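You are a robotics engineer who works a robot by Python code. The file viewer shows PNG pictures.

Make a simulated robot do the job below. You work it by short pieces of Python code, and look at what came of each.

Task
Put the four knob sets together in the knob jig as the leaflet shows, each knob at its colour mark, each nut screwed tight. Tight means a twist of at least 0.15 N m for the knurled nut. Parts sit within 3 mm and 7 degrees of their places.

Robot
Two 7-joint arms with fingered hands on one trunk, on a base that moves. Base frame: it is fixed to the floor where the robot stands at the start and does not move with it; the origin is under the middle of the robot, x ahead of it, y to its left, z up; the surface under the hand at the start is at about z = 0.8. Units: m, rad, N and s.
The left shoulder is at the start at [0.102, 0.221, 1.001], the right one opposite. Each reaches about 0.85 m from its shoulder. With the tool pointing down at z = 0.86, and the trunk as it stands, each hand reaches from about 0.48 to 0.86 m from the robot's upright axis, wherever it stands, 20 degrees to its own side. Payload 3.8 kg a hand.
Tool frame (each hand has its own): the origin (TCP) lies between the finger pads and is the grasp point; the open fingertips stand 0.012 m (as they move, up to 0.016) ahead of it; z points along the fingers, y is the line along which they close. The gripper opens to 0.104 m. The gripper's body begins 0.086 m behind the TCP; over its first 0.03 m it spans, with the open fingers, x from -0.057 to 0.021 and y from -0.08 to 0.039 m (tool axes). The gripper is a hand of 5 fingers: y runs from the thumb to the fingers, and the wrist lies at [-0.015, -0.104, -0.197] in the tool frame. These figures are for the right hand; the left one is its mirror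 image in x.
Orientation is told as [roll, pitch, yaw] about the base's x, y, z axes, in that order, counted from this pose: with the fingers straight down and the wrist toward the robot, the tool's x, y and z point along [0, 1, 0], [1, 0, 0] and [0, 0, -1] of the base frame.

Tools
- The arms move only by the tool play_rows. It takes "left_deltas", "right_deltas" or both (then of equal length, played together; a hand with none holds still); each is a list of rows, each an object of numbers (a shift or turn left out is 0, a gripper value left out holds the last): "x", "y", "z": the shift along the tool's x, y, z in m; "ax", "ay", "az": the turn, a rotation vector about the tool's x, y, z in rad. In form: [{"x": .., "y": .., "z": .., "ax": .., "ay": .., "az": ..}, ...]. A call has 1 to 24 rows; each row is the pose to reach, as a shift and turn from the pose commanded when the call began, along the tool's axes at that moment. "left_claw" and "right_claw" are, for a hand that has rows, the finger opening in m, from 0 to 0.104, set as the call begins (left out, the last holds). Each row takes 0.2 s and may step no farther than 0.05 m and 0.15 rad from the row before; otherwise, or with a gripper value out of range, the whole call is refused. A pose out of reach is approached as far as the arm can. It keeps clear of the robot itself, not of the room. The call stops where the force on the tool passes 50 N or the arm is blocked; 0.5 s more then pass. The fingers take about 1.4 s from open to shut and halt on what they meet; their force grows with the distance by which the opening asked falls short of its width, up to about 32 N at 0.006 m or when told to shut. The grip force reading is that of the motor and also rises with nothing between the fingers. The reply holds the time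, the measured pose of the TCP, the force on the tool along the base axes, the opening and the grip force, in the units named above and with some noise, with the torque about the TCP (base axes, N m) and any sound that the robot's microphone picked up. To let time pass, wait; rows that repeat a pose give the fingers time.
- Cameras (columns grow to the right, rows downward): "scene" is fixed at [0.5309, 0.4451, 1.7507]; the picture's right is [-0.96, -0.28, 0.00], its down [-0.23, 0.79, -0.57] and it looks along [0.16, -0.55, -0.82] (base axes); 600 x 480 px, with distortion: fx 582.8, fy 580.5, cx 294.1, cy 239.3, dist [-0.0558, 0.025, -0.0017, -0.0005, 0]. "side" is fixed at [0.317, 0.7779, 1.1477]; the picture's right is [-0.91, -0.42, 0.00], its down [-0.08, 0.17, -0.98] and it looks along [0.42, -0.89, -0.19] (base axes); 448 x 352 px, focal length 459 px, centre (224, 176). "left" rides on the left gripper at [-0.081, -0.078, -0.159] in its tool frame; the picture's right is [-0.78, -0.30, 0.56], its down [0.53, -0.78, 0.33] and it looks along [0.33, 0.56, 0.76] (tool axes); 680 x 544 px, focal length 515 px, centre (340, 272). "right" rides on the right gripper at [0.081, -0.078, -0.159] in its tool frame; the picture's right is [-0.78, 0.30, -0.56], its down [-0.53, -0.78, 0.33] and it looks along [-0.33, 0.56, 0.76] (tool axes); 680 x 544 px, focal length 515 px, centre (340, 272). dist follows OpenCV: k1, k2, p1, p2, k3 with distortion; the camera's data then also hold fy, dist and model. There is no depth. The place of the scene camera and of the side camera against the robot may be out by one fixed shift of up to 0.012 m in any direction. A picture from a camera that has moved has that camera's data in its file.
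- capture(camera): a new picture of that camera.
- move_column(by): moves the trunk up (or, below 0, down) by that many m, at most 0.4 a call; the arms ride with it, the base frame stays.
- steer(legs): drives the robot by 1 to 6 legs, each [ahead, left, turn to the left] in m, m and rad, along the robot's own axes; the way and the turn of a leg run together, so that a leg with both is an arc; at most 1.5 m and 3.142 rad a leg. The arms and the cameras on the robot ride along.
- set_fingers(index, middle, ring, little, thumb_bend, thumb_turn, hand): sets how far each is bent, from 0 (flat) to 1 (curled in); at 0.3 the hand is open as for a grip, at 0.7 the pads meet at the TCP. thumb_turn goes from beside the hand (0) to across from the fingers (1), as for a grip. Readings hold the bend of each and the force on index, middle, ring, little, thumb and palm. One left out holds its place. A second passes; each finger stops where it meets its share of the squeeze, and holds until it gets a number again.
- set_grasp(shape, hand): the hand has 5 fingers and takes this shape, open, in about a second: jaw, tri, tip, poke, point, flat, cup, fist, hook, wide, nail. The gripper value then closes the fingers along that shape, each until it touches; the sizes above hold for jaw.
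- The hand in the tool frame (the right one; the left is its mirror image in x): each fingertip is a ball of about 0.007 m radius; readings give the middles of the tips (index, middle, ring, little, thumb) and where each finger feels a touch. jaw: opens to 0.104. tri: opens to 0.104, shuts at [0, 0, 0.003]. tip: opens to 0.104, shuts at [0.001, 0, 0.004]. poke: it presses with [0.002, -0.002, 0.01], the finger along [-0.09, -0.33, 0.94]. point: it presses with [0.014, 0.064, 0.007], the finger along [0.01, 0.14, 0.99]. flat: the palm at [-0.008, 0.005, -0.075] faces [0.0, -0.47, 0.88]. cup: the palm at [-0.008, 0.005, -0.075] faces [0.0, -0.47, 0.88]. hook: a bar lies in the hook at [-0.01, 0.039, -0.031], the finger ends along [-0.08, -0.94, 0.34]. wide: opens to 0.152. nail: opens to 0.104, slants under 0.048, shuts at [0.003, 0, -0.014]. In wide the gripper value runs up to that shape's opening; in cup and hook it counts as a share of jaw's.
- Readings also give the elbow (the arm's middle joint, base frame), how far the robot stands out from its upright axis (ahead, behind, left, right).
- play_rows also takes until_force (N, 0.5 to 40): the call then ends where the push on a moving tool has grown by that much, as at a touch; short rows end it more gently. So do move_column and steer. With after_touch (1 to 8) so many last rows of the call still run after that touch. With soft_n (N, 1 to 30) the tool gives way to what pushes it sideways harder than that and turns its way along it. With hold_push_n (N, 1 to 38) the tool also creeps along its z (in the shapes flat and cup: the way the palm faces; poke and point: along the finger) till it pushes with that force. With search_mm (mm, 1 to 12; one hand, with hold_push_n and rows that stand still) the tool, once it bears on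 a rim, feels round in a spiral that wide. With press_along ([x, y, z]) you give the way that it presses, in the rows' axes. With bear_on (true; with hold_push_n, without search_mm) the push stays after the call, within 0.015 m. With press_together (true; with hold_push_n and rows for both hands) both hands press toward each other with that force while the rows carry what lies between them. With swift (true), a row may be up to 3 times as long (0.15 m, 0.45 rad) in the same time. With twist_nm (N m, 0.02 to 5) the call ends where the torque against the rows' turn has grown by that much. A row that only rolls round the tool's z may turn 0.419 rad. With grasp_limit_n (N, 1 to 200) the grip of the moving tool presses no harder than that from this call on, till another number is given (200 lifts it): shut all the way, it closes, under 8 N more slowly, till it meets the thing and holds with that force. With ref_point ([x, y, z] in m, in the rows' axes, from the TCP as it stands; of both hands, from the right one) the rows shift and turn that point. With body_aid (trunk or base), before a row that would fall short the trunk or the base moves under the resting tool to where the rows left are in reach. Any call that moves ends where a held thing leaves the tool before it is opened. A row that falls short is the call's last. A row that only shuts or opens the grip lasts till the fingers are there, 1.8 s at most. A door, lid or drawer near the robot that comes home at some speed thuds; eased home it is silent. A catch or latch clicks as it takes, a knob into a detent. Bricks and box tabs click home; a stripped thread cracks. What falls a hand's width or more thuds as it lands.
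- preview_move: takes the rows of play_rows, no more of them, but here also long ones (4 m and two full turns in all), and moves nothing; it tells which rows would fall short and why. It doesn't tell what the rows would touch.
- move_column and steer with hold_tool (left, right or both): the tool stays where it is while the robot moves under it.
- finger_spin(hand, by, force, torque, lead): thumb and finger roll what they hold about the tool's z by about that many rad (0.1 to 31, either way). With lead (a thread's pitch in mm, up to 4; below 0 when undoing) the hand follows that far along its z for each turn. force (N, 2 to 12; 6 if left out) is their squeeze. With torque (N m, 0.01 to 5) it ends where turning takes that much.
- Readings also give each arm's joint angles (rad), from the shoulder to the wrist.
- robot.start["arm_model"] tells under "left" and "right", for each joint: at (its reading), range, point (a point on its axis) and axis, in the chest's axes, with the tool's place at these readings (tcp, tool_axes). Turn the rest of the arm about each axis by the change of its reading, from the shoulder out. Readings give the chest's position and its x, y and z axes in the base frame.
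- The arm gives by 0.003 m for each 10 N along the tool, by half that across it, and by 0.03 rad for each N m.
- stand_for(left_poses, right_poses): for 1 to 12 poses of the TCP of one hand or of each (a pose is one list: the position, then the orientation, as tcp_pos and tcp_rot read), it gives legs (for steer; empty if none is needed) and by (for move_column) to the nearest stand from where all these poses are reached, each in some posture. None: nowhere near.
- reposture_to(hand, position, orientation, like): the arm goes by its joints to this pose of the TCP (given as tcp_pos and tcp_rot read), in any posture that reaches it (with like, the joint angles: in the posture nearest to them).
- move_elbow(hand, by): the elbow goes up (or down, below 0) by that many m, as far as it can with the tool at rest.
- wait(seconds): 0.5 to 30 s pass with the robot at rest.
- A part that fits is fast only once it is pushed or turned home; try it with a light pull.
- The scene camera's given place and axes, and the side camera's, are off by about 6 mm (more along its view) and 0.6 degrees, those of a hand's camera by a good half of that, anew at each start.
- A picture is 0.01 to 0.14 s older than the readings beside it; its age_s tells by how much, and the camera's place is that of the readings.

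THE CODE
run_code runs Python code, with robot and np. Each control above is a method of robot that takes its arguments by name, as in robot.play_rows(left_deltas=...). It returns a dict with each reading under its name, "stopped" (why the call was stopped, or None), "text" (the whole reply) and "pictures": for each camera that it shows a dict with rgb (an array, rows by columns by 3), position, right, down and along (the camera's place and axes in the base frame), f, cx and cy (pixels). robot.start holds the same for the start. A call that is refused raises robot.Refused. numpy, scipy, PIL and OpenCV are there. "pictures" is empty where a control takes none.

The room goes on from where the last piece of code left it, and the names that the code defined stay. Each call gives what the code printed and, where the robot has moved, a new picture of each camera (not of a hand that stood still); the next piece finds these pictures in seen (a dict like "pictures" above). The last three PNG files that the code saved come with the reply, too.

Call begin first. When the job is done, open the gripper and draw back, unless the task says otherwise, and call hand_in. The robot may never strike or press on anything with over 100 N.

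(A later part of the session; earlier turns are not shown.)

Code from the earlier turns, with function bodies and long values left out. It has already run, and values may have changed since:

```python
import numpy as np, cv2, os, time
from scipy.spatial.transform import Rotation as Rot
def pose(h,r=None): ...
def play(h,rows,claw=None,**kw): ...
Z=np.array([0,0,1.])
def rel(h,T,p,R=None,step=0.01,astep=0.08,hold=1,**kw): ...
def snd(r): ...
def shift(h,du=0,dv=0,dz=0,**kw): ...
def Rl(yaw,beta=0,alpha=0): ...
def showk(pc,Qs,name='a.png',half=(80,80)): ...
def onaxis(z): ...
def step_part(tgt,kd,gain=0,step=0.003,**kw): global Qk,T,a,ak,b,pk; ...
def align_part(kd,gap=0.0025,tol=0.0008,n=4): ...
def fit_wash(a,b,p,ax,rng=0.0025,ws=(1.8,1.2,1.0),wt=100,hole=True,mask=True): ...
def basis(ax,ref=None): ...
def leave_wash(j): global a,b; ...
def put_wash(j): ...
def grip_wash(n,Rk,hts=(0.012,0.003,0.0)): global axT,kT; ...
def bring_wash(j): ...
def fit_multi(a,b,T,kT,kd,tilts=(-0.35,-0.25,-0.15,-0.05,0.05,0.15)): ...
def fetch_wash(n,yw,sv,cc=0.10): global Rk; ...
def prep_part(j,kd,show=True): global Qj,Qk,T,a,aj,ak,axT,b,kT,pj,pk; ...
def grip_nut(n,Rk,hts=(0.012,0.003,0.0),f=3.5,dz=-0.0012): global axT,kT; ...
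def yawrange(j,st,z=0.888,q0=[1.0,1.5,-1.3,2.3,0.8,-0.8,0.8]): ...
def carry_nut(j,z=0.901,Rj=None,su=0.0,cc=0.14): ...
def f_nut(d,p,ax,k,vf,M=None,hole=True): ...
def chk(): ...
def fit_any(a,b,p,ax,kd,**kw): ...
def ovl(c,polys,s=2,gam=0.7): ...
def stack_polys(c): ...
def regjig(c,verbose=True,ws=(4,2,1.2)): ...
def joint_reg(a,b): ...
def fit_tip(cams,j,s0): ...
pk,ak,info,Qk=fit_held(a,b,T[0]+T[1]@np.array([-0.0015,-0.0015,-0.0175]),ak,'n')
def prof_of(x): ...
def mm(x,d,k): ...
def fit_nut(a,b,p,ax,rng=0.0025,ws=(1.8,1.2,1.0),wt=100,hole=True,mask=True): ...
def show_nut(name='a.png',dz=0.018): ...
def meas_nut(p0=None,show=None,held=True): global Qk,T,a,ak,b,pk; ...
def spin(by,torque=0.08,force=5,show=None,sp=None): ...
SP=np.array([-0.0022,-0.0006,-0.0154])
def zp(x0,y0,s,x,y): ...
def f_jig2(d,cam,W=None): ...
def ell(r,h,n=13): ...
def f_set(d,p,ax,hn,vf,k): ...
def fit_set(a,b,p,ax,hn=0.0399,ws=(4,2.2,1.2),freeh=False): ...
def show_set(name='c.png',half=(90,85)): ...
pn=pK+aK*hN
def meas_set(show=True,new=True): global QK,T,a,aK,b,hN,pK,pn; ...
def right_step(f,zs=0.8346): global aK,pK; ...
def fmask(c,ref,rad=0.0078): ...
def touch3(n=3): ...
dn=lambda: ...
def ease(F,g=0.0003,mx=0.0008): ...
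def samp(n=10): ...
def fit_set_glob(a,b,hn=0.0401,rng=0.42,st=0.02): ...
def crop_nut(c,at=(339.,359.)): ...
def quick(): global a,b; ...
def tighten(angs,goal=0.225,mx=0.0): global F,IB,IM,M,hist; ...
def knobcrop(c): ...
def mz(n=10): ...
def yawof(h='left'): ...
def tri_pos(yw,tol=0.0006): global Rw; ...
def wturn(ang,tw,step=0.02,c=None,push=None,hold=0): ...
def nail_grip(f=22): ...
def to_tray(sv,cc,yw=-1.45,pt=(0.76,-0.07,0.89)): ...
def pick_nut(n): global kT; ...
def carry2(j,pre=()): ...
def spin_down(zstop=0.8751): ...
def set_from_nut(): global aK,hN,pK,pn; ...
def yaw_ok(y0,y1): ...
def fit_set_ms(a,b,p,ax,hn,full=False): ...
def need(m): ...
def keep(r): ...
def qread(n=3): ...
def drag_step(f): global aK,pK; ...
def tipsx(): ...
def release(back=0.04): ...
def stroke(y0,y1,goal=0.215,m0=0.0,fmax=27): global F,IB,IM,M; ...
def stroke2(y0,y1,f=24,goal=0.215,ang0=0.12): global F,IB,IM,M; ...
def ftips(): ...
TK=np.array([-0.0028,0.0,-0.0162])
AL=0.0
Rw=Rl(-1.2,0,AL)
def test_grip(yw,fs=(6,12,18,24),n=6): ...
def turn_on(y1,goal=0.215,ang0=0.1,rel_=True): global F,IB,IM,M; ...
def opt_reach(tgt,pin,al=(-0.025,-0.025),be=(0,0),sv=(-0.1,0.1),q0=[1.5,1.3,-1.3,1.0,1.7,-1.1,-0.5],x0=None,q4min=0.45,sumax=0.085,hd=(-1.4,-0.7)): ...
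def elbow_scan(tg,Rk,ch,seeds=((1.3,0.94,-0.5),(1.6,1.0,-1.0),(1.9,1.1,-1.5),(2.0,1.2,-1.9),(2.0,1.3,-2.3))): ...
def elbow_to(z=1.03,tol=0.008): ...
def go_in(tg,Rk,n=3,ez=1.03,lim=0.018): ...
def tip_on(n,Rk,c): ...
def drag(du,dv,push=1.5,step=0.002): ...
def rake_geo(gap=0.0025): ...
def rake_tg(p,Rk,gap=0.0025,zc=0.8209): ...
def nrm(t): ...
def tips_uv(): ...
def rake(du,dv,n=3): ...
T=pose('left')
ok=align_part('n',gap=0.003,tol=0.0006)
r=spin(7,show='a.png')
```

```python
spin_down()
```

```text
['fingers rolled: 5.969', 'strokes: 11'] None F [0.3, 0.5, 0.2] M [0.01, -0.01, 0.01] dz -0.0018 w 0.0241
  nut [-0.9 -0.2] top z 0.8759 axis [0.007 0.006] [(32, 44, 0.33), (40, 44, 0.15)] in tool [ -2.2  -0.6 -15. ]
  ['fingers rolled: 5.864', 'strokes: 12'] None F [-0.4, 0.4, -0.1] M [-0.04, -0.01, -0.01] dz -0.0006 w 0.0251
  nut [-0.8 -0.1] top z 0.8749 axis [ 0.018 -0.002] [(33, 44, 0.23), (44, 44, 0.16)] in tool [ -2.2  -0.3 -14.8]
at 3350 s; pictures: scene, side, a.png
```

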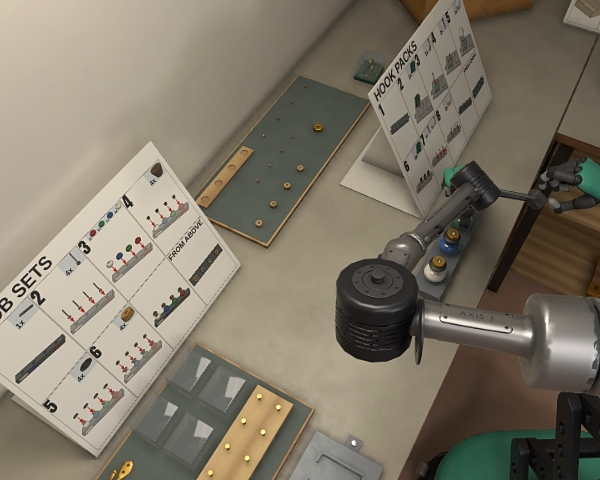

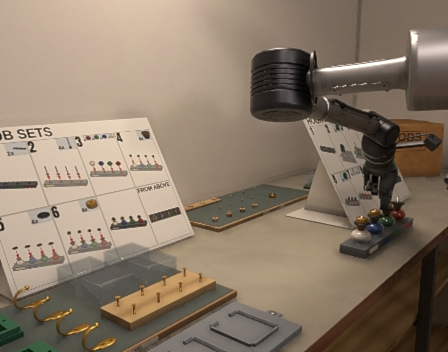

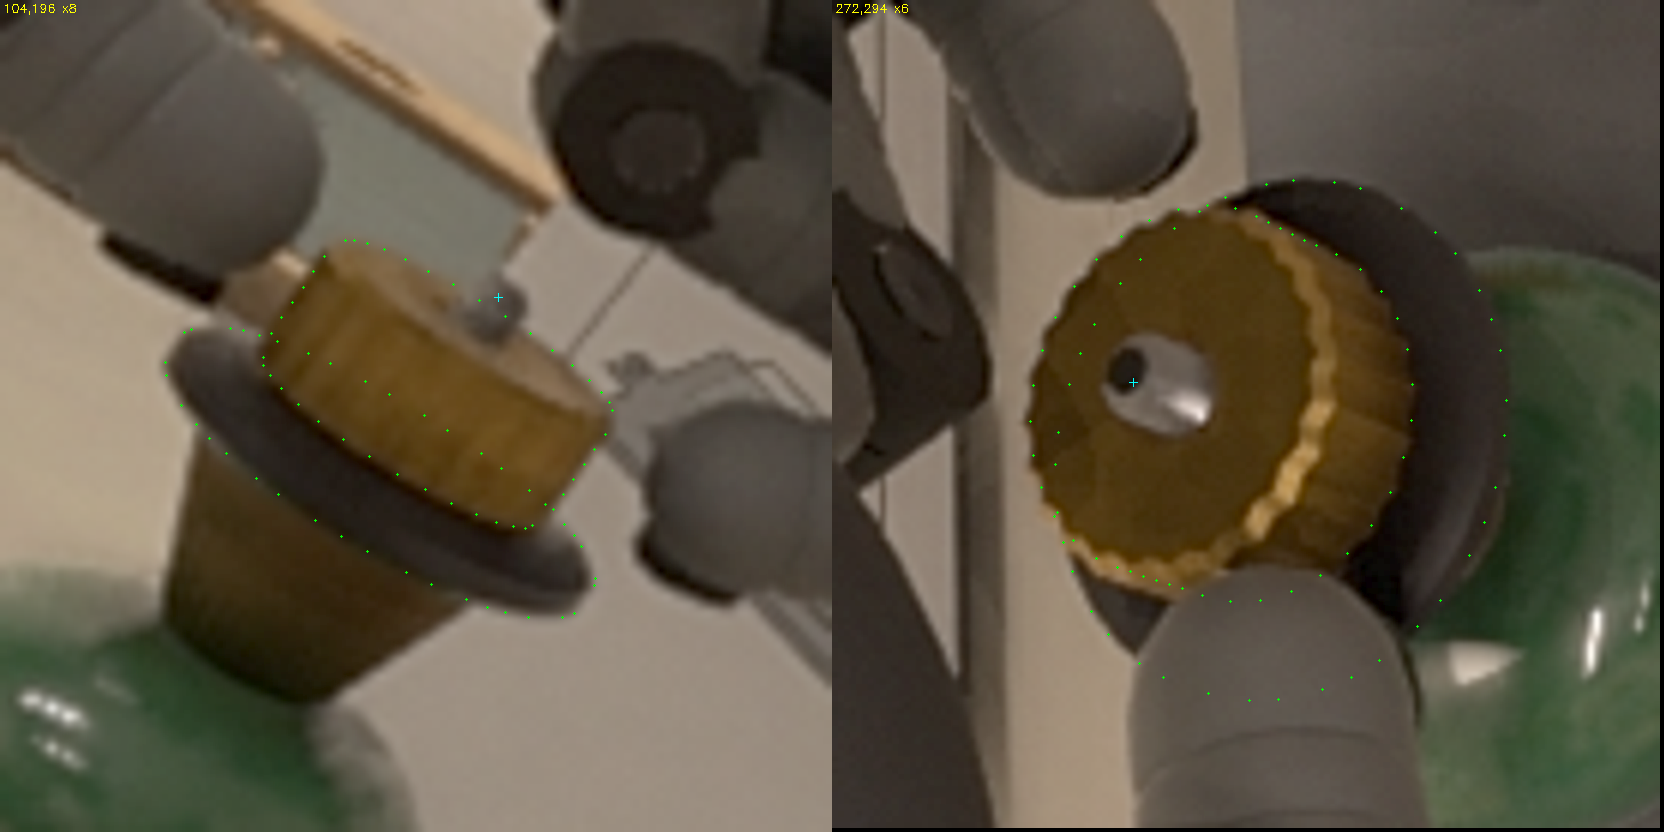

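```python
r=play('left',[{}]*3,claw=0.031);set_from_nut();meas_set(False)
r=shift('left',dz=0.012,step=0.002,until_force=2);r=shift('left',dz=0.028,step=0.006)
r=keep(robot.set_grasp(shape='nail',hand='left'));r=play('left',[{}]*6,claw=0.031,grasp_limit_n=12);r=play('left',[{}]*2,grasp_limit_n=5);print(r['left_fingertips'],r['left_width'])
meas_set(False)
r=rel('left',T,pn-Rl(-1.3)@TK+Z*0.012,Rl(-1.3),step=0.004,until_force=2);meas_set(False)
for y0,y1 in ((-0.8,-2.0),(-0.8,-2.3),(-0.8,-2.6)): yaw_ok(y0,y1)
```

```text
knob [-0.7  0.5] z 0.8346 axis [-0.001 -0.019] deg 1.1 hN 0.0402 [(75, 116, 0.35), (103, 116, 0.27)] nut in tool [ -2.3  -0.1 -14.7] axis in tool [-0.011  0.046]
[[-0.0019, 0.0228, -0.0138], [0.008, -0.0042, -0.0492], [0.0252, -0.0074, -0.0549], [0.0362, -0.008, -0.0619], [-0.0019, -0.0231, -0.0151]] 0.0315
  knob [-0.9  0.6] z 0.8345 axis [ 0.012 -0.019] deg 1.3 hN 0.0402 [(94, 116, 0.38), (102, 116, 0.34)] nut in tool [-0.9 -1.8 25.7] axis in tool [0.   0.05]
  knob [-0.9  0.7] z 0.8345 axis [ 0.011 -0.017] deg 1.2 hN 0.0402 [(80, 116, 0.43), (106, 116, 0.32)] nut in tool [-3.  -0.1 -4.3] axis in tool [0.006 0.017]
  range -0.8 -2.0 [ 1.32  1.35 -1.47  1.85  1.8  -0.79 -0.64] {'hook': (0.058, 'lit'), 'knob': (0.332, 'fore'), 'wall': (0.416, 'wrist'), 'table': (0.123, 'wrist')} 0.0 every row is in reach
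  range -0.8 -2.3 [ 1.32  1.26 -1.43  1.71  1.99 -0.97 -1.04] {'hook': (0.058, 'lit'), 'knob': (0.322, 'fore'), 'wall': (0.394, 'wrist'), 'table': (0.123, 'wrist')} 0.0 every row is in reach
  range -0.8 -2.6 [ 1.33  1.16 -1.41  1.57  2.07 -1.18 -1.34] {'hook': (0.038, 'wrist'), 'knob': (0.317, 'fore'), 'wall': (0.379, 'wrist'), 'table': (0.123, 'wrist')} 0.0 every row is in reach
at 3362 s; pictures: scene, left, side
```

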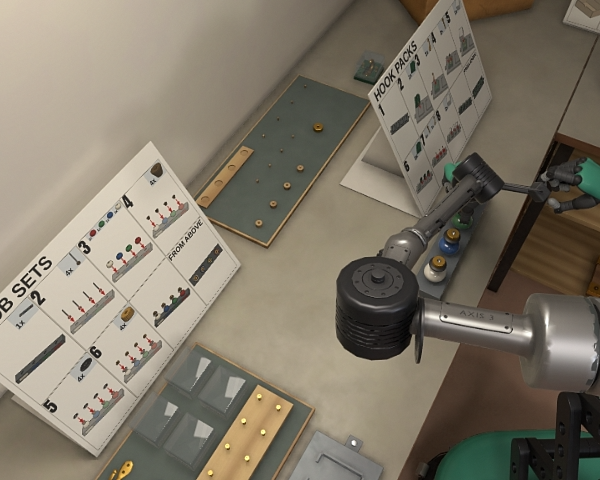

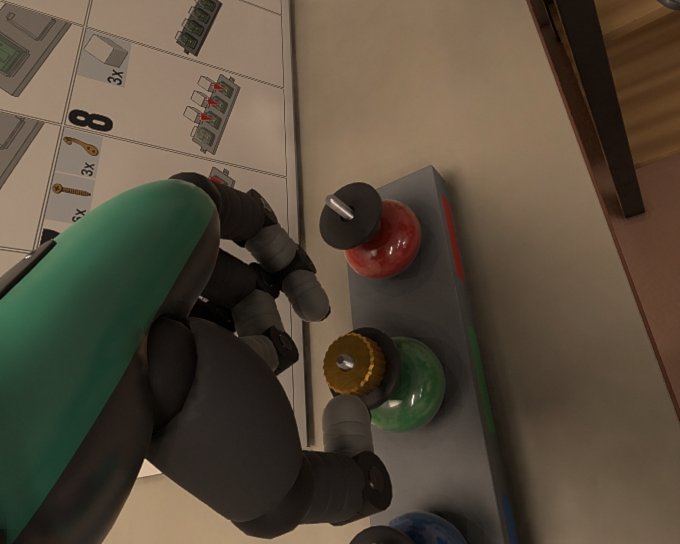

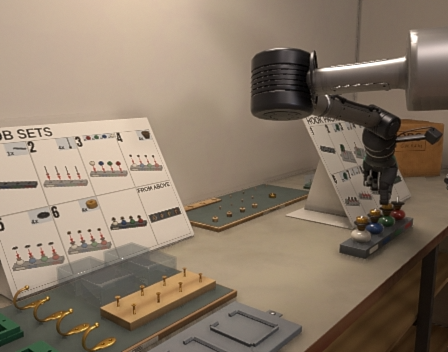

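```python
why=stroke(-0.9,-2.5,m0=0)
```

```text
knob [-1.1  0.4] z 0.8345 axis [ 0.013 -0.011] deg 0.9 hN 0.0403 [(73, 116, 0.4), (101, 116, 0.32)] nut in tool [ -3.3  -0.5 -12.3] axis in tool [0.003 0.021]
  knob [-1.1  0.6] z 0.8345 axis [ 0.013 -0.019] deg 1.3 hN 0.0403 [(82, 116, 0.43), (107, 116, 0.33)] nut in tool [ -3.6  -0.1 -15.9] axis in tool [-0.002  0.018]
  knob [-1.2  0.5] z 0.8346 axis [ 0.012 -0.019] deg 1.3 hN 0.0403 [(83, 116, 0.42), (98, 116, 0.27)] nut in tool [ -2.8  -0.2 -16.4] axis in tool [-0.002  0.017]
  touch [[-3.3, 11.8, -13.3], [-1.8, -9.8, -13.3]] ff 5.7 5.7 w 0.0173 tips [[-3.0, 15.7, -13.8], [-2.6, -16.0, -14.9]] F [-0.37  0.05  0.22] z 0.859
  knob [-0.8  0.2] z 0.8346 axis [ 0.015 -0.031] deg 2.0 hN 0.0404 [(55, 116, 0.28), (72, 116, 0.24)] nut in tool [ -2.9   0.5 -16.5] axis in tool [-0.007  0.028]
  turned 0.246 yaw -1.146 F [0.0, 0.3, 2.1] M [0.0, -0.01, 0.0] w 0.017 None
    Mz [ 0.    0.04 -0.01  0.  ] F [-0.3  0.2  1.2] ff [5.9, 6.1] touch z [-12.9, -13.1] tips x [-3.  -2.6] w 0.017
  turned 0.255 yaw -1.397 F [0.6, 1.5, 1.0] M [0.0, 0.01, 0.03] w 0.017 None
    Mz [0.03 0.02 0.05 0.03] F [1.2 0.7 0.8] ff [5.9, 6.4] touch z [-12.6, -13.2] tips x [-2.1 -2.9] w 0.017
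  knob [-1.   0.4] z 0.8347 axis [-0.001 -0.022] deg 1.3 hN 0.0402 [(60, 116, 0.51), (84, 116, 0.27)] nut in tool [ -2.9   0.2 -16. ] axis in tool [-0.003  0.02 ]
    Mz [0.02 0.01] F [ 1.  -0.2  1.1] ff [10.0, 10.5] touch z [-11.1, -12.0] tips x [-4.3 -3. ] w 0.0167
  turned 0.247 yaw -1.644 F [0.1, 0.3, 0.4] M [-0.03, -0.01, 0.05] w 0.0166 None
    Mz [0.05 0.01 0.05 0.04] F [ 0.2 -0.1  0.7] ff [10.3, 10.3] touch z [-10.6, -12.3] tips x [-4.3 -3. ] w 0.0166
  knob [-0.7  0.6] z 0.8344 axis [ 0.003 -0.025] deg 1.4 hN 0.0403 [(57, 116, 0.31), (82, 116, 0.39)] nut in tool [ -3.3   0.8 -15.5] axis in tool [0.006 0.023]
  turned 0.252 yaw -1.896 F [-1.2, 0.0, 1.1] M [-0.02, -0.04, 0.02] w 0.0163 None
    Mz [0.02 0.   0.03 0.02] F [-0.3  0.1  1.4] ff [10.3, 10.3] touch z [-10.5, -12.3] tips x [-4.3 -3. ] w 0.0163
  knob [0.1 0.9] z 0.8342 axis [-0.006 -0.019] deg 1.2 hN 0.0404 [(57, 116, 0.4), (78, 116, 0.38)] nut in tool [ -4.1   0.1 -16.8] axis in tool [0.005 0.021]
  turned 0.251 yaw -2.147 F [1.3, 0.9, 1.2] M [0.02, -0.03, 0.04] w 0.0162 None
    Mz [0.04 0.   0.01 0.05] F [0.6 0.6 0.8] ff [10.1, 10.9] touch z [-12.0, -10.5] tips x [-4.3 -3. ] w 0.0162
  knob [-0.4  1. ] z 0.8342 axis [ 0.    -0.036] deg 2.1 hN 0.0404 [(61, 116, 0.39), (72, 116, 0.43)] nut in tool [ -3.1   0.3 -15.7] axis in tool [0.025 0.031]
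  knob [-0.6  1.1] z 0.8341 axis [ 0.011 -0.022] deg 1.4 hN 0.0402 [(58, 116, 0.36), (75, 116, 0.36)] nut in tool [ -2.9  -0.2 -15.8] axis in tool [0.027 0.015]
  turned 0.254 yaw -2.4 F [-0.6, 0.1, 0.8] M [0.01, 0.03, 0.02] w 0.0169 None
    Mz [ 0.02  0.01  0.03 -0.01] F [-0.4 -0.3  0.3] ff [10.8, 10.1] touch z [-11.2, -12.4] tips x [-3.2 -2.6] w 0.0169
  knob [-0.3  1.4] z 0.8342 axis [ 0.012 -0.026] deg 1.7 hN 0.0402 [(65, 116, 0.31), (71, 116, 0.4)] nut in tool [ -2.8   0.3 -15.9] axis in tool [0.032 0.009]
  turned 0.091 yaw -2.491 F [0.0, -1.0, 0.9] M [0.01, 0.02, 0.03] w 0.0169 None
    Mz [0.03 0.03 0.03 0.03] F [-0.4 -0.6  0.2] ff [10.9, 10.2] touch z [-11.2, -12.6] tips x [-3.3 -2.6] w 0.0169
  knob [-0.1  1.5] z 0.8343 axis [-0.002 -0.018] deg 1.0 hN 0.0404 [(62, 116, 0.3), (69, 116, 0.44)] nut in tool [ -2.8   0.6 -15.9] axis in tool [0.018 0.013]
range [[0.007, 0.033, 0.038, 0.018, 0.025, 0.012, 0.03]]
  turned -0.034 yaw -2.456 F [-0.2, -0.6, 0.3] M [-0.01, 0.05, 0.0] w 0.0169 None
  knob [-0.3  1. ] z 0.8342 axis [ 0.011 -0.024] deg 1.5 hN 0.0404 [(83, 116, 0.41), (78, 116, 0.42)] nut in tool [ -1.8   0.7 -15.6] axis in tool [0.031 0.009]
at 3395 s; pictures: scene, left, side, c.png
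```

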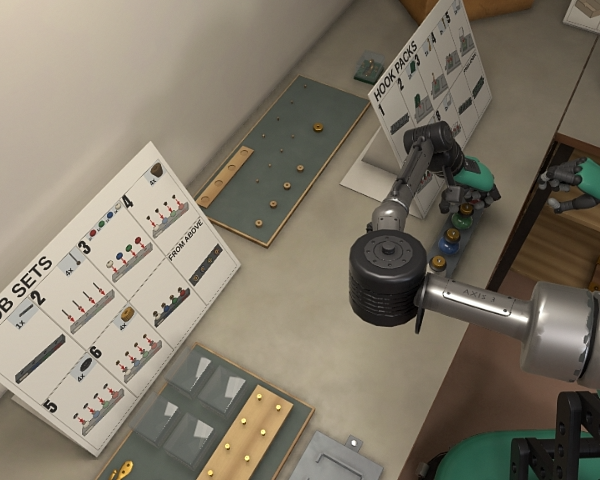

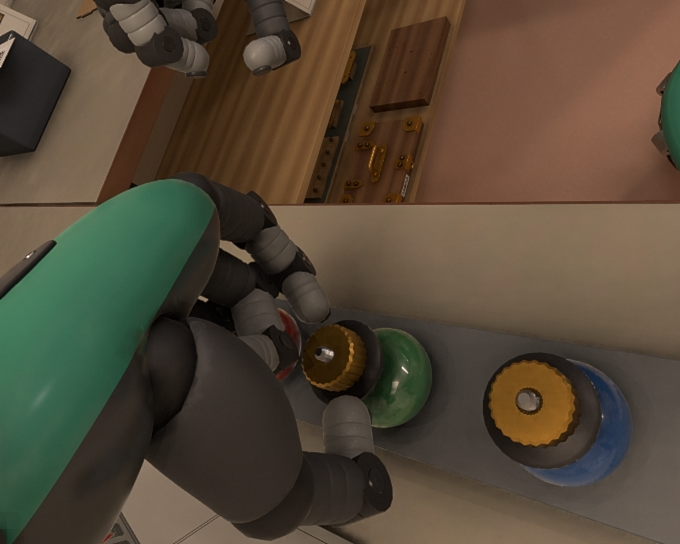

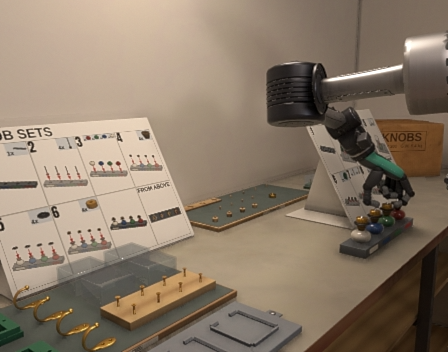

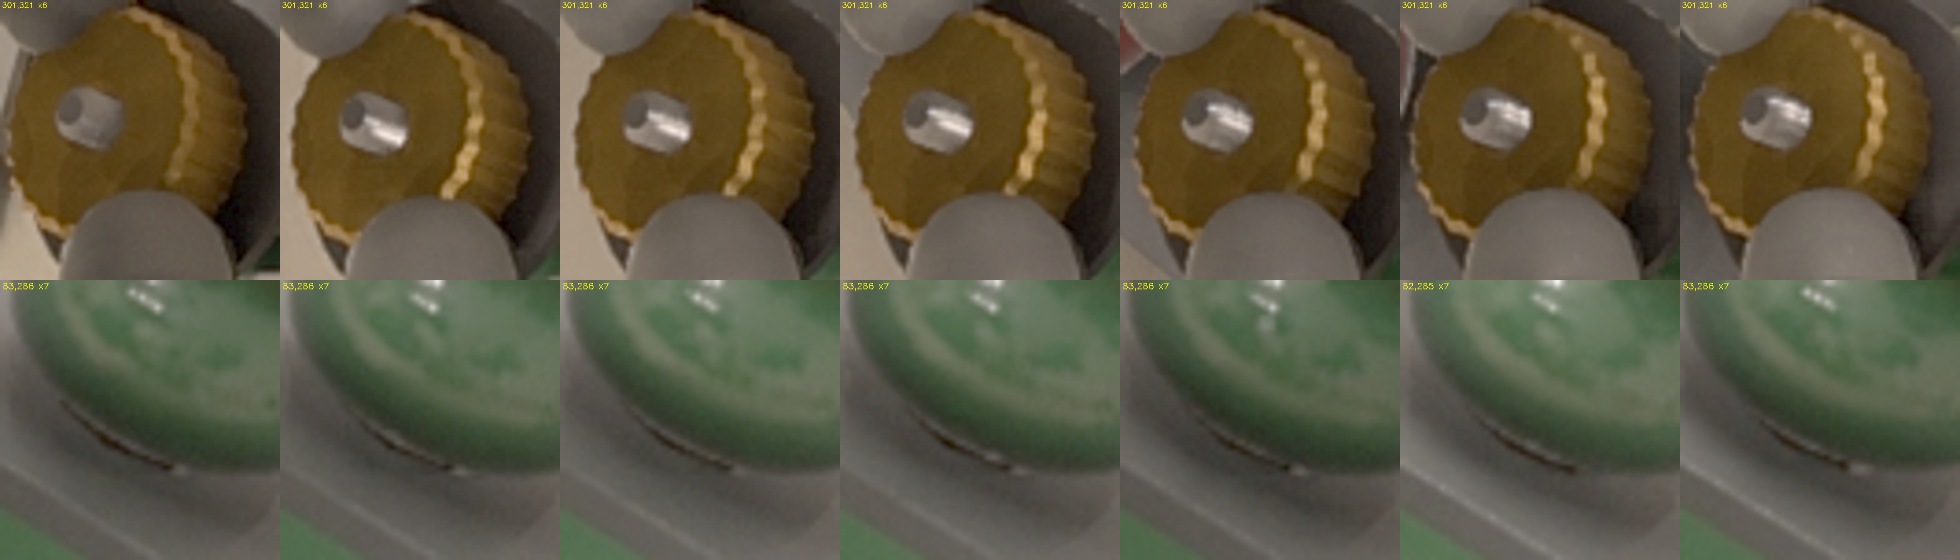

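```python
why=stroke(-0.9,-2.5,m0=0)
```

```text
knob [-1.1  0.4] z 0.8345 axis [ 0.011 -0.016] deg 1.1 hN 0.0401 [(84, 116, 0.44), (101, 116, 0.33)] nut in tool [ -2.7  -1.3 -11.6] axis in tool [0.002 0.018]
  knob [-1.1  0.4] z 0.8345 axis [ 0.012 -0.016] deg 1.2 hN 0.0402 [(85, 116, 0.44), (101, 116, 0.36)] nut in tool [ -2.8   0.3 -16.2] axis in tool [0.002 0.018]
  touch [[-2.2, 10.2, -12.4], [-3.5, -11.5, -13.5]] ff 5.4 5.2 w 0.0175 tips [[-3.8, 15.5, -13.8], [-2.9, -15.7, -14.5]] F [0.11 0.04 1.12] z 0.86
  knob [-1.3  0.3] z 0.8345 axis [ 0.008 -0.015] deg 1.0 hN 0.0402 [(58, 116, 0.29), (76, 116, 0.33)] nut in tool [ -3.1   0.1 -15.7] axis in tool [0.    0.015]
  turned 0.243 yaw -1.146 F [0.9, -0.1, 0.4] M [0.01, 0.0, 0.01] w 0.0174 None
    Mz [0.01 0.   0.02 0.01] F [ 0.7 -0.4  1. ] ff [5.1, 5.1] touch z [-11.3, -14.6] tips x [-3.8 -2.9] w 0.0174
  turned 0.255 yaw -1.401 F [0.0, 0.8, 0.0] M [-0.01, -0.01, 0.02] w 0.0174 None
    Mz [0.02 0.02 0.06 0.  ] F [-0.2  0.2  0.2] ff [6.1, 6.1] touch z [-12.6, -15.1] tips x [-3.8 -2.9] w 0.0174
  knob [-0.8  0.6] z 0.8345 axis [ 0.003 -0.026] deg 1.5 hN 0.0402 [(64, 116, 0.31), (84, 116, 0.33)] nut in tool [ -3.6   0.7 -15.8] axis in tool [0.002 0.027]
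  turned 0.25 yaw -1.65 F [-1.5, 0.3, -0.4] M [0.03, -0.02, 0.03] w 0.0174 None
    Mz [0.03 0.01 0.04 0.04] F [-0.6 -0.  -0. ] ff [5.9, 5.9] touch z [-10.8, -14.2] tips x [-3.8 -2.9] w 0.0174
  turned 0.251 yaw -1.899 F [-0.4, 0.4, 1.3] M [-0.02, -0.02, 0.05] w 0.0174 None
    Mz [0.05 0.02 0.04 0.06] F [-0.5  0.   1.5] ff [6.4, 6.2] touch z [-11.8, -14.6] tips x [-3.8 -2.2] w 0.0174
  knob [0.3 1. ] z 0.8342 axis [ 0.002 -0.027] deg 1.5 hN 0.0402 [(62, 116, 0.39), (77, 116, 0.3)] nut in tool [ -4.3  -0.4 -17.9] axis in tool [0.014 0.023]
    Mz [0.04 0.04] F [0.3 0.5 2. ] ff [10.9, 11.4] touch z [-10.4, -12.3] tips x [-3.6 -2.2] w 0.0168
  turned 0.144 yaw -2.043 F [0.4, 0.5, 2.8] M [-0.02, -0.02, 0.05] w 0.0167 None
    Mz [0.05 0.04 0.05 0.03] F [-0.   0.2  3. ] ff [11.0, 11.4] touch z [-10.0, -12.4] tips x [-3.6 -2.5] w 0.0167
  knob [0.1 1.2] z 0.8343 axis [-0.005 -0.03 ] deg 1.8 hN 0.0402 [(61, 116, 0.34), (73, 116, 0.41)] nut in tool [ -4.5   0.2 -16.6] axis in tool [0.017 0.031]
  turned 0.139 yaw -2.18 F [-0.4, 1.6, 0.8] M [0.02, 0.03, 0.07] w 0.0166 None
    Mz [0.07 0.07 0.02 0.03] F [-0.5  0.5  0.7] ff [11.1, 11.1] touch z [-10.2, -12.1] tips x [-3.6 -2.5] w 0.0166
  knob [-0.2  1. ] z 0.8343 axis [-0.002 -0.031] deg 1.8 hN 0.0403 [(64, 116, 0.43), (74, 116, 0.45)] nut in tool [ -4.1   1.  -15.4] axis in tool [0.018 0.028]
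  turned 0.144 yaw -2.324 F [0.0, 1.0, 1.9] M [-0.02, -0.02, 0.07] w 0.0166 None
    Mz [0.07 0.03 0.05 0.03] F [0.1 0.4 1.4] ff [11.0, 11.4] touch z [-9.8, -12.4] tips x [-3.6 -2.5] w 0.0166
  knob [-0.1  1.1] z 0.8342 axis [ 0.004 -0.032] deg 1.9 hN 0.0403 [(63, 116, 0.37), (66, 116, 0.33)] nut in tool [ -4.    0.3 -16.1] axis in tool [0.029 0.024]
  turned 0.135 yaw -2.457 F [0.4, 0.6, 3.4] M [0.03, 0.05, 0.06] w 0.0162 None
    Mz [0.06 0.06 0.05 0.05] F [-0.4  0.1  2.7] ff [12.3, 11.9] touch z [-9.4, -12.7] tips x [-3.8 -2.5] w 0.0162
  knob [-0.1  1.1] z 0.8343 axis [-0.006 -0.03 ] deg 1.7 hN 0.0404 [(62, 116, 0.29), (64, 116, 0.24)] nut in tool [ -4.6   0.3 -16.3] axis in tool [0.018 0.03 ]
    Mz [0.04 0.07] F [-0.8  0.   2.6] ff [13.3, 12.7] touch z [-10.1, -12.5] tips x [-3.8 -2.5] w 0.0161
  turned 0.045 yaw -2.502 F [-0.8, -0.8, 3.8] M [0.02, 0.02, 0.03] w 0.0161 None
    Mz [0.03 0.07 0.02 0.06] F [-0.3 -0.1  3.1] ff [13.5, 13.4] touch z [-9.6, -11.4] tips x [-3.8 -2.5] w 0.0161
  knob [-0.2  1. ] z 0.8342 axis [-0.003 -0.029] deg 1.7 hN 0.0405 [(61, 116, 0.31), (68, 116, 0.43)] nut in tool [ -4.6   0.1 -16.3] axis in tool [0.025 0.027]
range [[0.007, 0.033, 0.038, 0.018, 0.025, 0.012, 0.03], [0.01, 0.025, 0.03, 0.043, 0.043, 0.048, 0.045, 0.055, 0.045]]
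  turned -0.029 yaw -2.473 F [0.4, -0.2, 2.7] M [-0.01, 0.01, -0.01] w 0.0161 None
  knob [-0.3  1. ] z 0.8341 axis [ 0.011 -0.03 ] deg 1.8 hN 0.0404 [(84, 116, 0.42), (74, 116, 0.43)] nut in tool [ -3.5  -0.2 -16.6] axis in tool [0.034 0.017]
at 3431 s; pictures: scene, side, c.png
```

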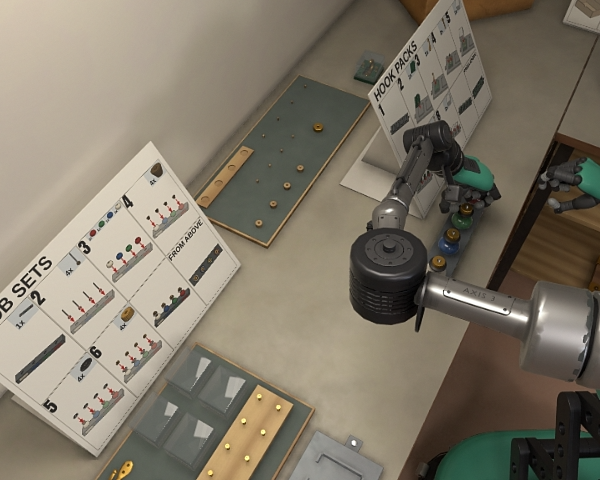

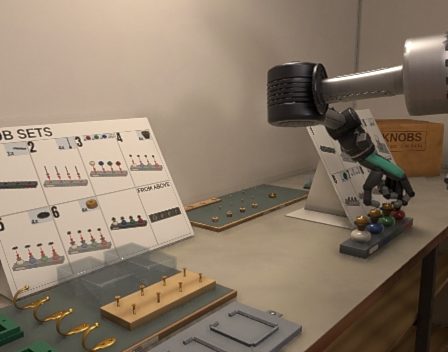

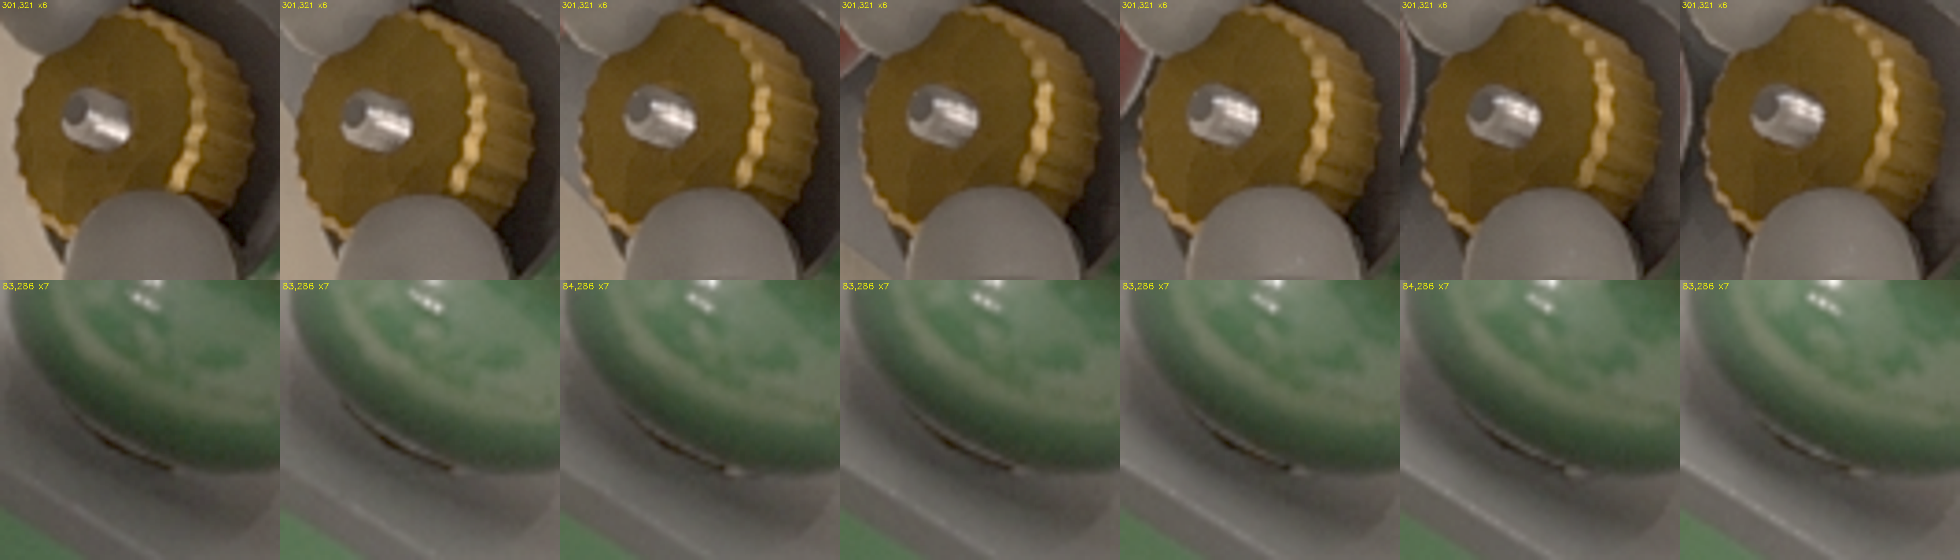

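```python
why=stroke(-0.9,-2.5,m0=0.045,fmax=24)
```

```text
knob [-1.1  0.2] z 0.8345 axis [ 0.009 -0.009] deg 0.7 hN 0.0401 [(80, 116, 0.42), (106, 116, 0.37)] nut in tool [ -3.3   0.5 -11.5] axis in tool [0.002 0.011]
  knob [-1.1  0.4] z 0.8345 axis [ 0.01 -0.02] deg 1.3 hN 0.04 [(86, 116, 0.43), (105, 116, 0.27)] nut in tool [ -2.7   0.7 -15.6] axis in tool [-0.004  0.021]
  knob [-1.2  0.3] z 0.8345 axis [ 0.006 -0.012] deg 0.8 hN 0.04 [(82, 116, 0.45), (103, 116, 0.3)] nut in tool [ -2.7  -1.  -16.9] axis in tool [-0.001  0.013]
  knob [-1.   0.5] z 0.8346 axis [ 0.006 -0.024] deg 1.4 hN 0.04 [(88, 116, 0.4), (99, 116, 0.35)] nut in tool [ -3.2   1.4 -16.1] axis in tool [-0.008  0.021]
  knob [-1.2  0.3] z 0.8346 axis [ 0.005 -0.016] deg 0.9 hN 0.04 [(83, 116, 0.46), (101, 116, 0.3)] nut in tool [ -3.1  -1.4 -16.7] axis in tool [-0.005  0.015]
  touch [[-4.4, 10.6, -14.3], [-3.9, -11.5, -14.3]] ff 6.1 6.5 w 0.0176 tips [[-3.1, 16.7, -13.8], [-2.2, -16.1, -15.1]] F [-0.29  0.05  0.41] z 0.8587
  knob [-1.1 -0.1] z 0.8347 axis [ 0.011 -0.046] deg 2.7 hN 0.0401 [(62, 116, 0.38), (74, 116, 0.35)] nut in tool [ -3.9   0.1 -16.7] axis in tool [-0.019  0.042]
bad grip
at 3445 s; pictures: scene, left, side
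```

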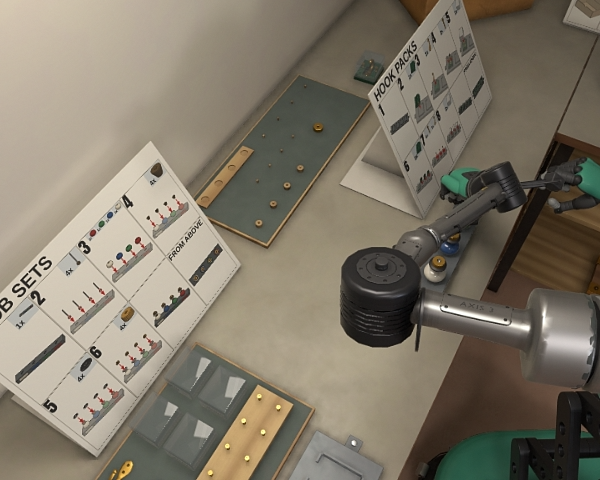

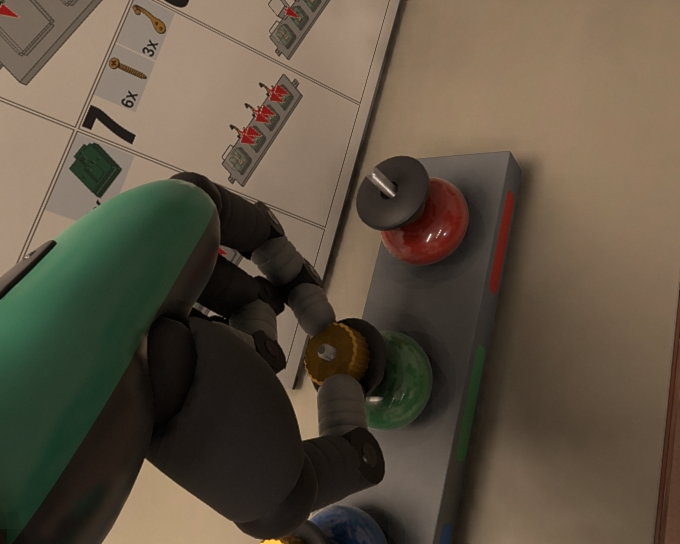

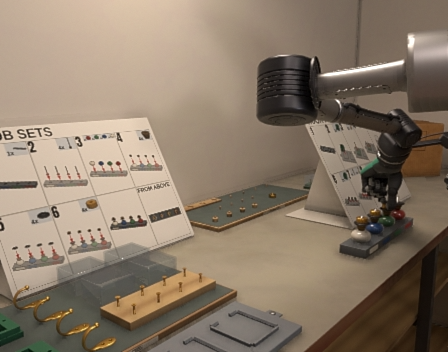

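```python
release(0)
why=stroke(-0.9,-2.5,m0=0.045,fmax=24)
```

```text
knob [-1.   0.2] z 0.8344 axis [ 0.013 -0.021] deg 1.4 hN 0.0401 [(86, 116, 0.4), (98, 116, 0.37)] nut in tool [ -2.9  -0.9 -16.5] axis in tool [-0.002  0.023]
  knob [-1.   0.2] z 0.8345 axis [ 0.009 -0.007] deg 0.7 hN 0.04 [(81, 116, 0.44), (99, 116, 0.26)] nut in tool [ -3.   -0.7 -15.9] axis in tool [0.004 0.011]
  knob [-1.1  0.3] z 0.8345 axis [ 0.008 -0.011] deg 0.8 hN 0.04 [(80, 116, 0.41), (103, 116, 0.35)] nut in tool [ -2.2   0.3 -16.2] axis in tool [-0.008  0.01 ]
  knob [-1.1  0.4] z 0.8344 axis [ 0.01  -0.014] deg 1.0 hN 0.04 [(84, 116, 0.44), (102, 116, 0.36)] nut in tool [ -2.4   1.3 -15.7] axis in tool [0.    0.025]
  knob [-0.9  0.3] z 0.8345 axis [ 0.004 -0.017] deg 1.0 hN 0.04 [(86, 116, 0.41), (97, 116, 0.3)] nut in tool [ -3.7  -0.4 -16.6] axis in tool [-0.006  0.015]
  touch [[-4.5, 10.9, -13.4], [-4.3, -11.2, -15.5]] ff 5.4 5.5 w 0.017 tips [[-3.0, 16.0, -14.0], [-3.3, -16.3, -15.4]] F [0.28 0.11 0.66] z 0.8589
  knob [-1.2  0.1] z 0.8347 axis [ 0.007 -0.044] deg 2.6 hN 0.04 [(61, 116, 0.44), (71, 116, 0.35)] nut in tool [ -4.6   0.6 -16.4] axis in tool [-0.019  0.038]
  turned 0.054 yaw -0.958 F [0.1, 0.5, 1.3] M [0.0, 0.02, 0.02] w 0.017 None
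    Mz [0.02 0.03 0.05 0.  ] F [0.2 0.2 0.5] ff [3.2, 3.1] touch z [-13.6, -14.9] tips x [-3.  -3.3] w 0.0178
  turned 0.062 yaw -1.018 F [-0.5, 0.3, -0.5] M [0.01, 0.0, 0.01] w 0.0178 None
    Mz [0.01 0.02 0.03 0.04] F [ 0.1  0.1 -0.6] ff [2.6, 2.5] touch z [-14.0, -14.7] tips x [-3.  -3.3] w 0.0178
  knob [-0.8 -0.4] z 0.8342 axis [-0.005 -0.048] deg 2.8 hN 0.04 [(70, 116, 0.35), (84, 116, 0.44)] nut in tool [ -5.4   1.1 -15.6] axis in tool [-0.028  0.036]
  knob [-0.8 -0.2] z 0.8344 axis [-0.007 -0.049] deg 2.8 hN 0.0398 [(71, 116, 0.36), (78, 116, 0.35)] nut in tool [ -5.5   0.9 -16.2] axis in tool [-0.029  0.037]
  turned 0.062 yaw -1.08 F [-0.3, 0.2, 0.1] M [-0.03, 0.01, 0.0] w 0.0177 None
    Mz [0.   0.04 0.05 0.03] F [ 0.4 -0.2  0.4] ff [4.0, 3.7] touch z [-13.7, -14.9] tips x [-3.  -3.3] w 0.0168
  turned 0.056 yaw -1.136 F [1.1, -1.0, 0.6] M [-0.07, -0.03, 0.03] w 0.0163 None
    Mz [0.03 0.06 0.05 0.02] F [ 0.7 -0.   0.1] ff [5.7, 5.1] touch z [-13.0, -15.6] tips x [-2.1 -3.3] w 0.0164
  knob [-1.   0.1] z 0.8343 axis [-0.015 -0.04 ] deg 2.4 hN 0.0399 [(69, 116, 0.3), (78, 116, 0.33)] nut in tool [ -6.    1.  -15.8] axis in tool [-0.03   0.027]
tilt [[], [0.025, 0.025, 0.03, 0.04]]
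  knob [-0.8  0.4] z 0.8345 axis [ 0.001 -0.022] deg 1.2 hN 0.0399 [(86, 116, 0.4), (99, 116, 0.32)] nut in tool [ -4.6   0.4 -16.1] axis in tool [-0.009  0.017]
at 3466 s; pictures: scene, left, side, c.png
```

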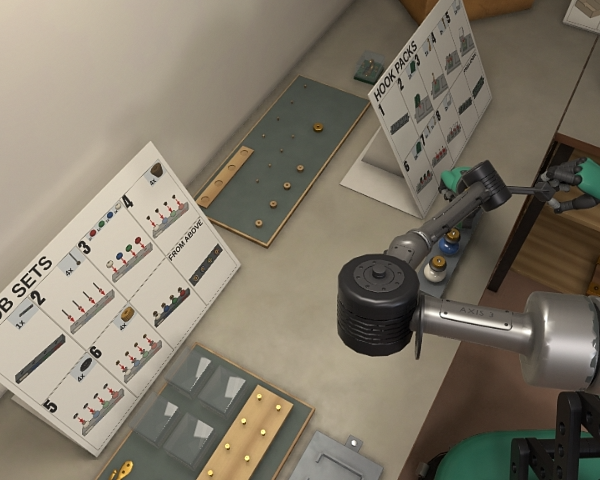

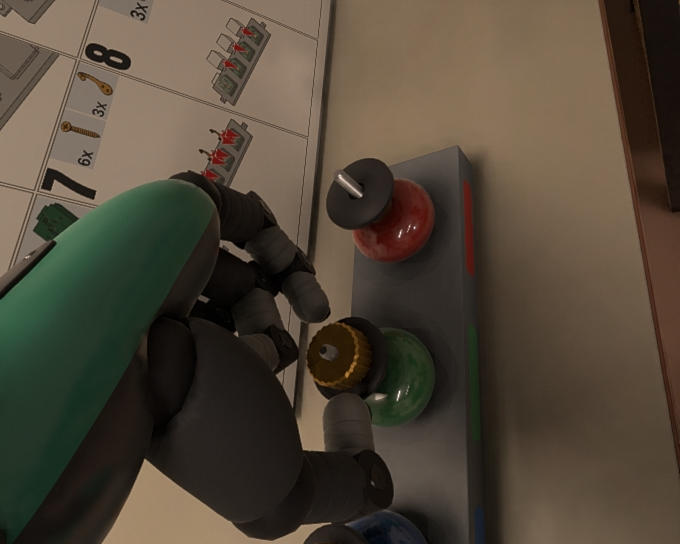

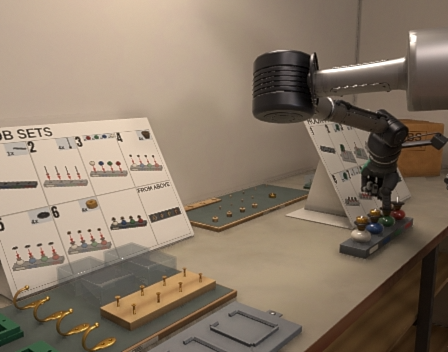

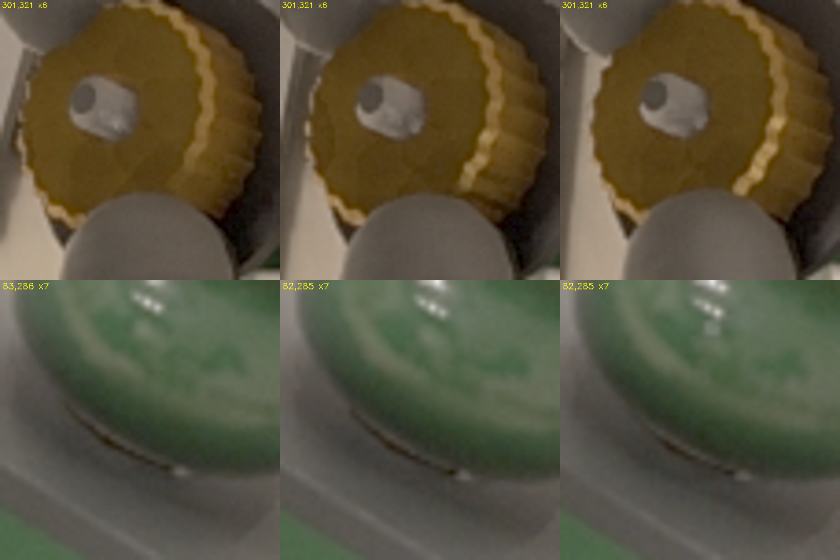

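```python
def tri_pos(yw,tol=(0.0005,0.0007,0.0006),n=10):
    global Rw
    Rw=Rl(yw,0,AL)
    if abs(yawof()-yw)>0.1:
        T0=T
        r=rel('left',T0,pn-T0[1]@TK+Z*0.004,step=0.001,hold=0,until_force=2)
        r=rel('left',pose('left'),pn-Rw@TK+Z*0.004,Rw,step=0.002,astep=0.1);meas_set(False)
    for i in range(n):
        e=T[1].T@(pn-T[0])-TK
        if (np.abs(e)<np.array(tol)).all() and np.linalg.norm(Rot.from_matrix(T[1].T@Rw).as_rotvec()[:2])<0.012:return True
        big=np.abs(e).max()>0.002 or i%3==2 or np.linalg.norm(Rot.from_matrix(T[1].T@Rw).as_rotvec()[:2])>0.012
        if big: r=rel('left',T,pn-Rw@TK,Rw,step=0.001,astep=0.02,until_force=1.5)
        else: r=rel('left',T,T[0]+T[1]@e*0.7,step=0.001,until_force=1.5)
        meas_set(False)
    print('not centred');return False
TK=np.array([-0.0026,0.0003,-0.0162])
why=stroke(-1.05,-2.5,m0=0.045,fmax=24)
```

```text
knob [-0.8  0.3] z 0.8346 axis [ 0.001 -0.021] deg 1.2 hN 0.0399 [(85, 116, 0.4), (96, 116, 0.34)] nut in tool [ -2.8   0.4 -16.5] axis in tool [-0.01   0.016]
  touch [[-2.2, 10.6, -11.4], [-4.3, -10.8, -12.6]] ff 5.4 5.3 w 0.0177 tips [[-3.4, 15.8, -14.1], [-2.2, -16.5, -15.0]] F [0.3  0.18 0.19] z 0.8582
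  knob [-1.1  0.4] z 0.8345 axis [ 0.007 -0.022] deg 1.3 hN 0.0402 [(61, 116, 0.37), (76, 116, 0.27)] nut in tool [ -2.8   0.3 -16.6] axis in tool [-0.004  0.02 ]
  turned 0.057 yaw -1.112 F [0.5, 0.9, 0.2] M [0.01, 0.01, 0.01] w 0.0176 None
    Mz [0.01 0.03 0.04 0.02] F [ 0.2  0.1 -0. ] ff [5.0, 5.1] touch z [-12.9, -12.6] tips x [-3.4 -2.8] w 0.0174
  turned 0.062 yaw -1.174 F [0.7, -0.2, 0.5] M [0.02, 0.02, 0.05] w 0.0173 None
    Mz [0.05 0.01 0.03 0.01] F [0.4 0.1 0.4] ff [5.2, 5.2] touch z [-12.9, -13.0] tips x [-3.4 -2.8] w 0.0173
  knob [-0.9  0.3] z 0.8346 axis [ 0.003 -0.026] deg 1.5 hN 0.04 [(62, 116, 0.31), (75, 116, 0.27)] nut in tool [ -3.1   0.5 -16.3] axis in tool [-0.007  0.024]
  turned 0.056 yaw -1.229 F [0.3, 1.0, -0.6] M [0.01, 0.0, 0.01] w 0.0173 None
    Mz [0.01 0.02 0.05 0.05] F [0.4 0.7 0.1] ff [5.7, 5.6] touch z [-11.2, -13.0] tips x [-3.2 -2.8] w 0.0171
    Mz [0.04 0.04] F [0.6 0.1 0.7] ff [12.0, 11.7] touch z [-8.8, -11.2] tips x [-3.2 -1.3] w 0.0165
  turned 0.146 yaw -1.375 F [1.5, -0.4, 0.4] M [-0.02, -0.01, 0.09] w 0.0165 None
    Mz [0.09 0.08 0.03 0.07] F [ 0.8 -0.8  0.7] ff [12.2, 11.3] touch z [-7.9, -11.1] tips x [-3.2 -2.9] w 0.0165
  knob [-0.8  0.6] z 0.8345 axis [-0.009 -0.022] deg 1.3 hN 0.0399 [(63, 116, 0.32), (86, 116, 0.36)] nut in tool [ -3.1   0.5 -15.7] axis in tool [-0.014  0.018]
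    Mz [0.09 0.06] F [0.2 0.3 0.5] ff [13.9, 12.9] touch z [-8.8, -9.3] tips x [-3.2 -1.7] w 0.0164
  turned 0.138 yaw -1.511 F [-0.1, 0.3, 0.1] M [0.0, -0.01, 0.07] w 0.0164 None
    Mz [0.07 0.07 0.08 0.05] F [ 0.  -0.4  0.4] ff [13.8, 13.3] touch z [-8.3, -10.1] tips x [-3.2 -3.1] w 0.0164
  knob [-0.8  0.6] z 0.8345 axis [-0.006 -0.018] deg 1.1 hN 0.04 [(65, 116, 0.36), (86, 116, 0.32)] nut in tool [ -3.2   0.5 -15.7] axis in tool [-0.011  0.015]
  turned 0.14 yaw -1.651 F [0.9, 0.7, 0.4] M [0.02, -0.05, 0.05] w 0.0164 None
    Mz [0.05 0.04 0.04 0.05] F [1.1 0.8 1.4] ff [13.3, 14.2] touch z [-9.5, -9.9] tips x [-3.2 -3.1] w 0.0164
  knob [-1.1  0.6] z 0.8345 axis [-0.015 -0.023] deg 1.6 hN 0.0401 [(59, 116, 0.34), (87, 116, 0.46)] nut in tool [ -3.3   0.5 -15.7] axis in tool [-0.014  0.021]
  turned 0.14 yaw -1.789 F [0.0, 0.1, 0.5] M [0.01, 0.0, 0.08] w 0.0164 None
    Mz [0.08 0.08 0.07 0.07] F [0.7 0.8 0.7] ff [13.3, 14.1] touch z [-10.0, -9.7] tips x [-3.2 -3.1] w 0.0164
  knob [-0.   1.2] z 0.8341 axis [-0.004 -0.022] deg 1.3 hN 0.0402 [(60, 116, 0.59), (75, 116, 0.39)] nut in tool [ -3.8  -0.7 -18. ] axis in tool [0.003 0.022]
  turned 0.138 yaw -1.932 F [0.1, 0.5, 1.0] M [0.02, -0.03, 0.07] w 0.0164 None
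    Mz [0.07 0.1  0.06 0.06] F [0.9 0.7 1. ] ff [13.3, 14.3] touch z [-10.0, -10.2] tips x [-3.2 -2.5] w 0.0164
  knob [-0.1  1.1] z 0.8342 axis [-0.006 -0.02 ] deg 1.2 hN 0.0401 [(70, 116, 0.55), (73, 116, 0.32)] nut in tool [ -3.6  -0.8 -17.8] axis in tool [0.002 0.021]
  turned 0.137 yaw -2.069 F [0.4, 1.0, 1.6] M [-0.01, 0.0, 0.08] w 0.0164 None
    Mz [0.08 0.11 0.08 0.04] F [0.5 0.6 1. ] ff [13.5, 14.1] touch z [-9.5, -9.9] tips x [-3.2 -2.6] w 0.0164
  knob [0.  1.1] z 0.8341 axis [-0.008 -0.03 ] deg 1.8 hN 0.0402 [(61, 116, 0.37), (73, 116, 0.46)] nut in tool [ -3.2   0.3 -16.3] axis in tool [0.007 0.031]
    Mz [0.12 0.07] F [ 0.6 -0.3  1.4] ff [15.5, 14.6] touch z [-9.5, -9.6] tips x [-4.  -2.4] w 0.0158
  turned 0.142 yaw -2.211 F [-0.2, 0.1, 1.6] M [-0.02, 0.04, 0.11] w 0.0159 None
    Mz [0.11 0.06 0.07 0.1 ] F [0.2 0.2 1.1] ff [15.1, 14.6] touch z [-9.3, -10.5] tips x [-4.  -2.4] w 0.0158
  knob [-0.2  1.1] z 0.8342 axis [-0.009 -0.028] deg 1.7 hN 0.0403 [(64, 116, 0.37), (71, 116, 0.39)] nut in tool [ -3.8   0.2 -15.9] axis in tool [0.011 0.029]
  turned 0.134 yaw -2.345 F [0.9, 2.2, 2.2] M [-0.02, 0.02, 0.08] w 0.0153 None
    Mz [0.08 0.09 0.09 0.09] F [1.  0.4 1.3] ff [14.7, 15.4] touch z [-9.1, -9.7] tips x [-4.  -2.6] w 0.0152
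  knob [-0.1  1. ] z 0.8343 axis [-0.015 -0.026] deg 1.7 hN 0.0404 [(59, 116, 0.34), (64, 116, 0.4)] nut in tool [ -4.3   0.  -16.1] axis in tool [0.008 0.033]
  turned 0.134 yaw -2.486 F [2.1, -1.2, 2.2] M [0.01, -0.05, 0.1] w 0.0153 None
    Mz [0.1  0.12 0.08 0.08] F [ 2.1 -0.4  1.7] ff [15.0, 15.5] touch z [-10.7, -9.9] tips x [-4.  -2.8] w 0.0154
  knob [-0.4  1.4] z 0.8339 axis [-0.014 -0.03 ] deg 1.9 hN 0.0403 [(64, 116, 0.3), (66, 116, 0.46)] nut in tool [ -3.8  -0.1 -15.5] axis in tool [0.016 0.032]
    Mz [0.09 0.15] F [ 2.  -1.6  1.2] ff [15.6, 16.7] touch z [-10.3, -8.9] tips x [-5.9 -3.5] w 0.0151
range [[0.025, 0.025, 0.03, 0.04], [0.025, 0.025, 0.033, 0.068, 0.068, 0.045, 0.075, 0.073, 0.077, 0.085, 0.087, 0.095]]
  turned -0.034 yaw -2.452 F [0.5, -0.6, 0.8] M [0.04, 0.02, 0.07] w 0.0151 None
  knob [-0.1  1.4] z 0.8342 axis [-0.002 -0.028] deg 1.6 hN 0.0402 [(81, 116, 0.31), (78, 116, 0.4)] nut in tool [ -4.1  -0.6 -16.2] axis in tool [0.02  0.021]
at 3502 s; pictures: scene, left, side, c.png
```

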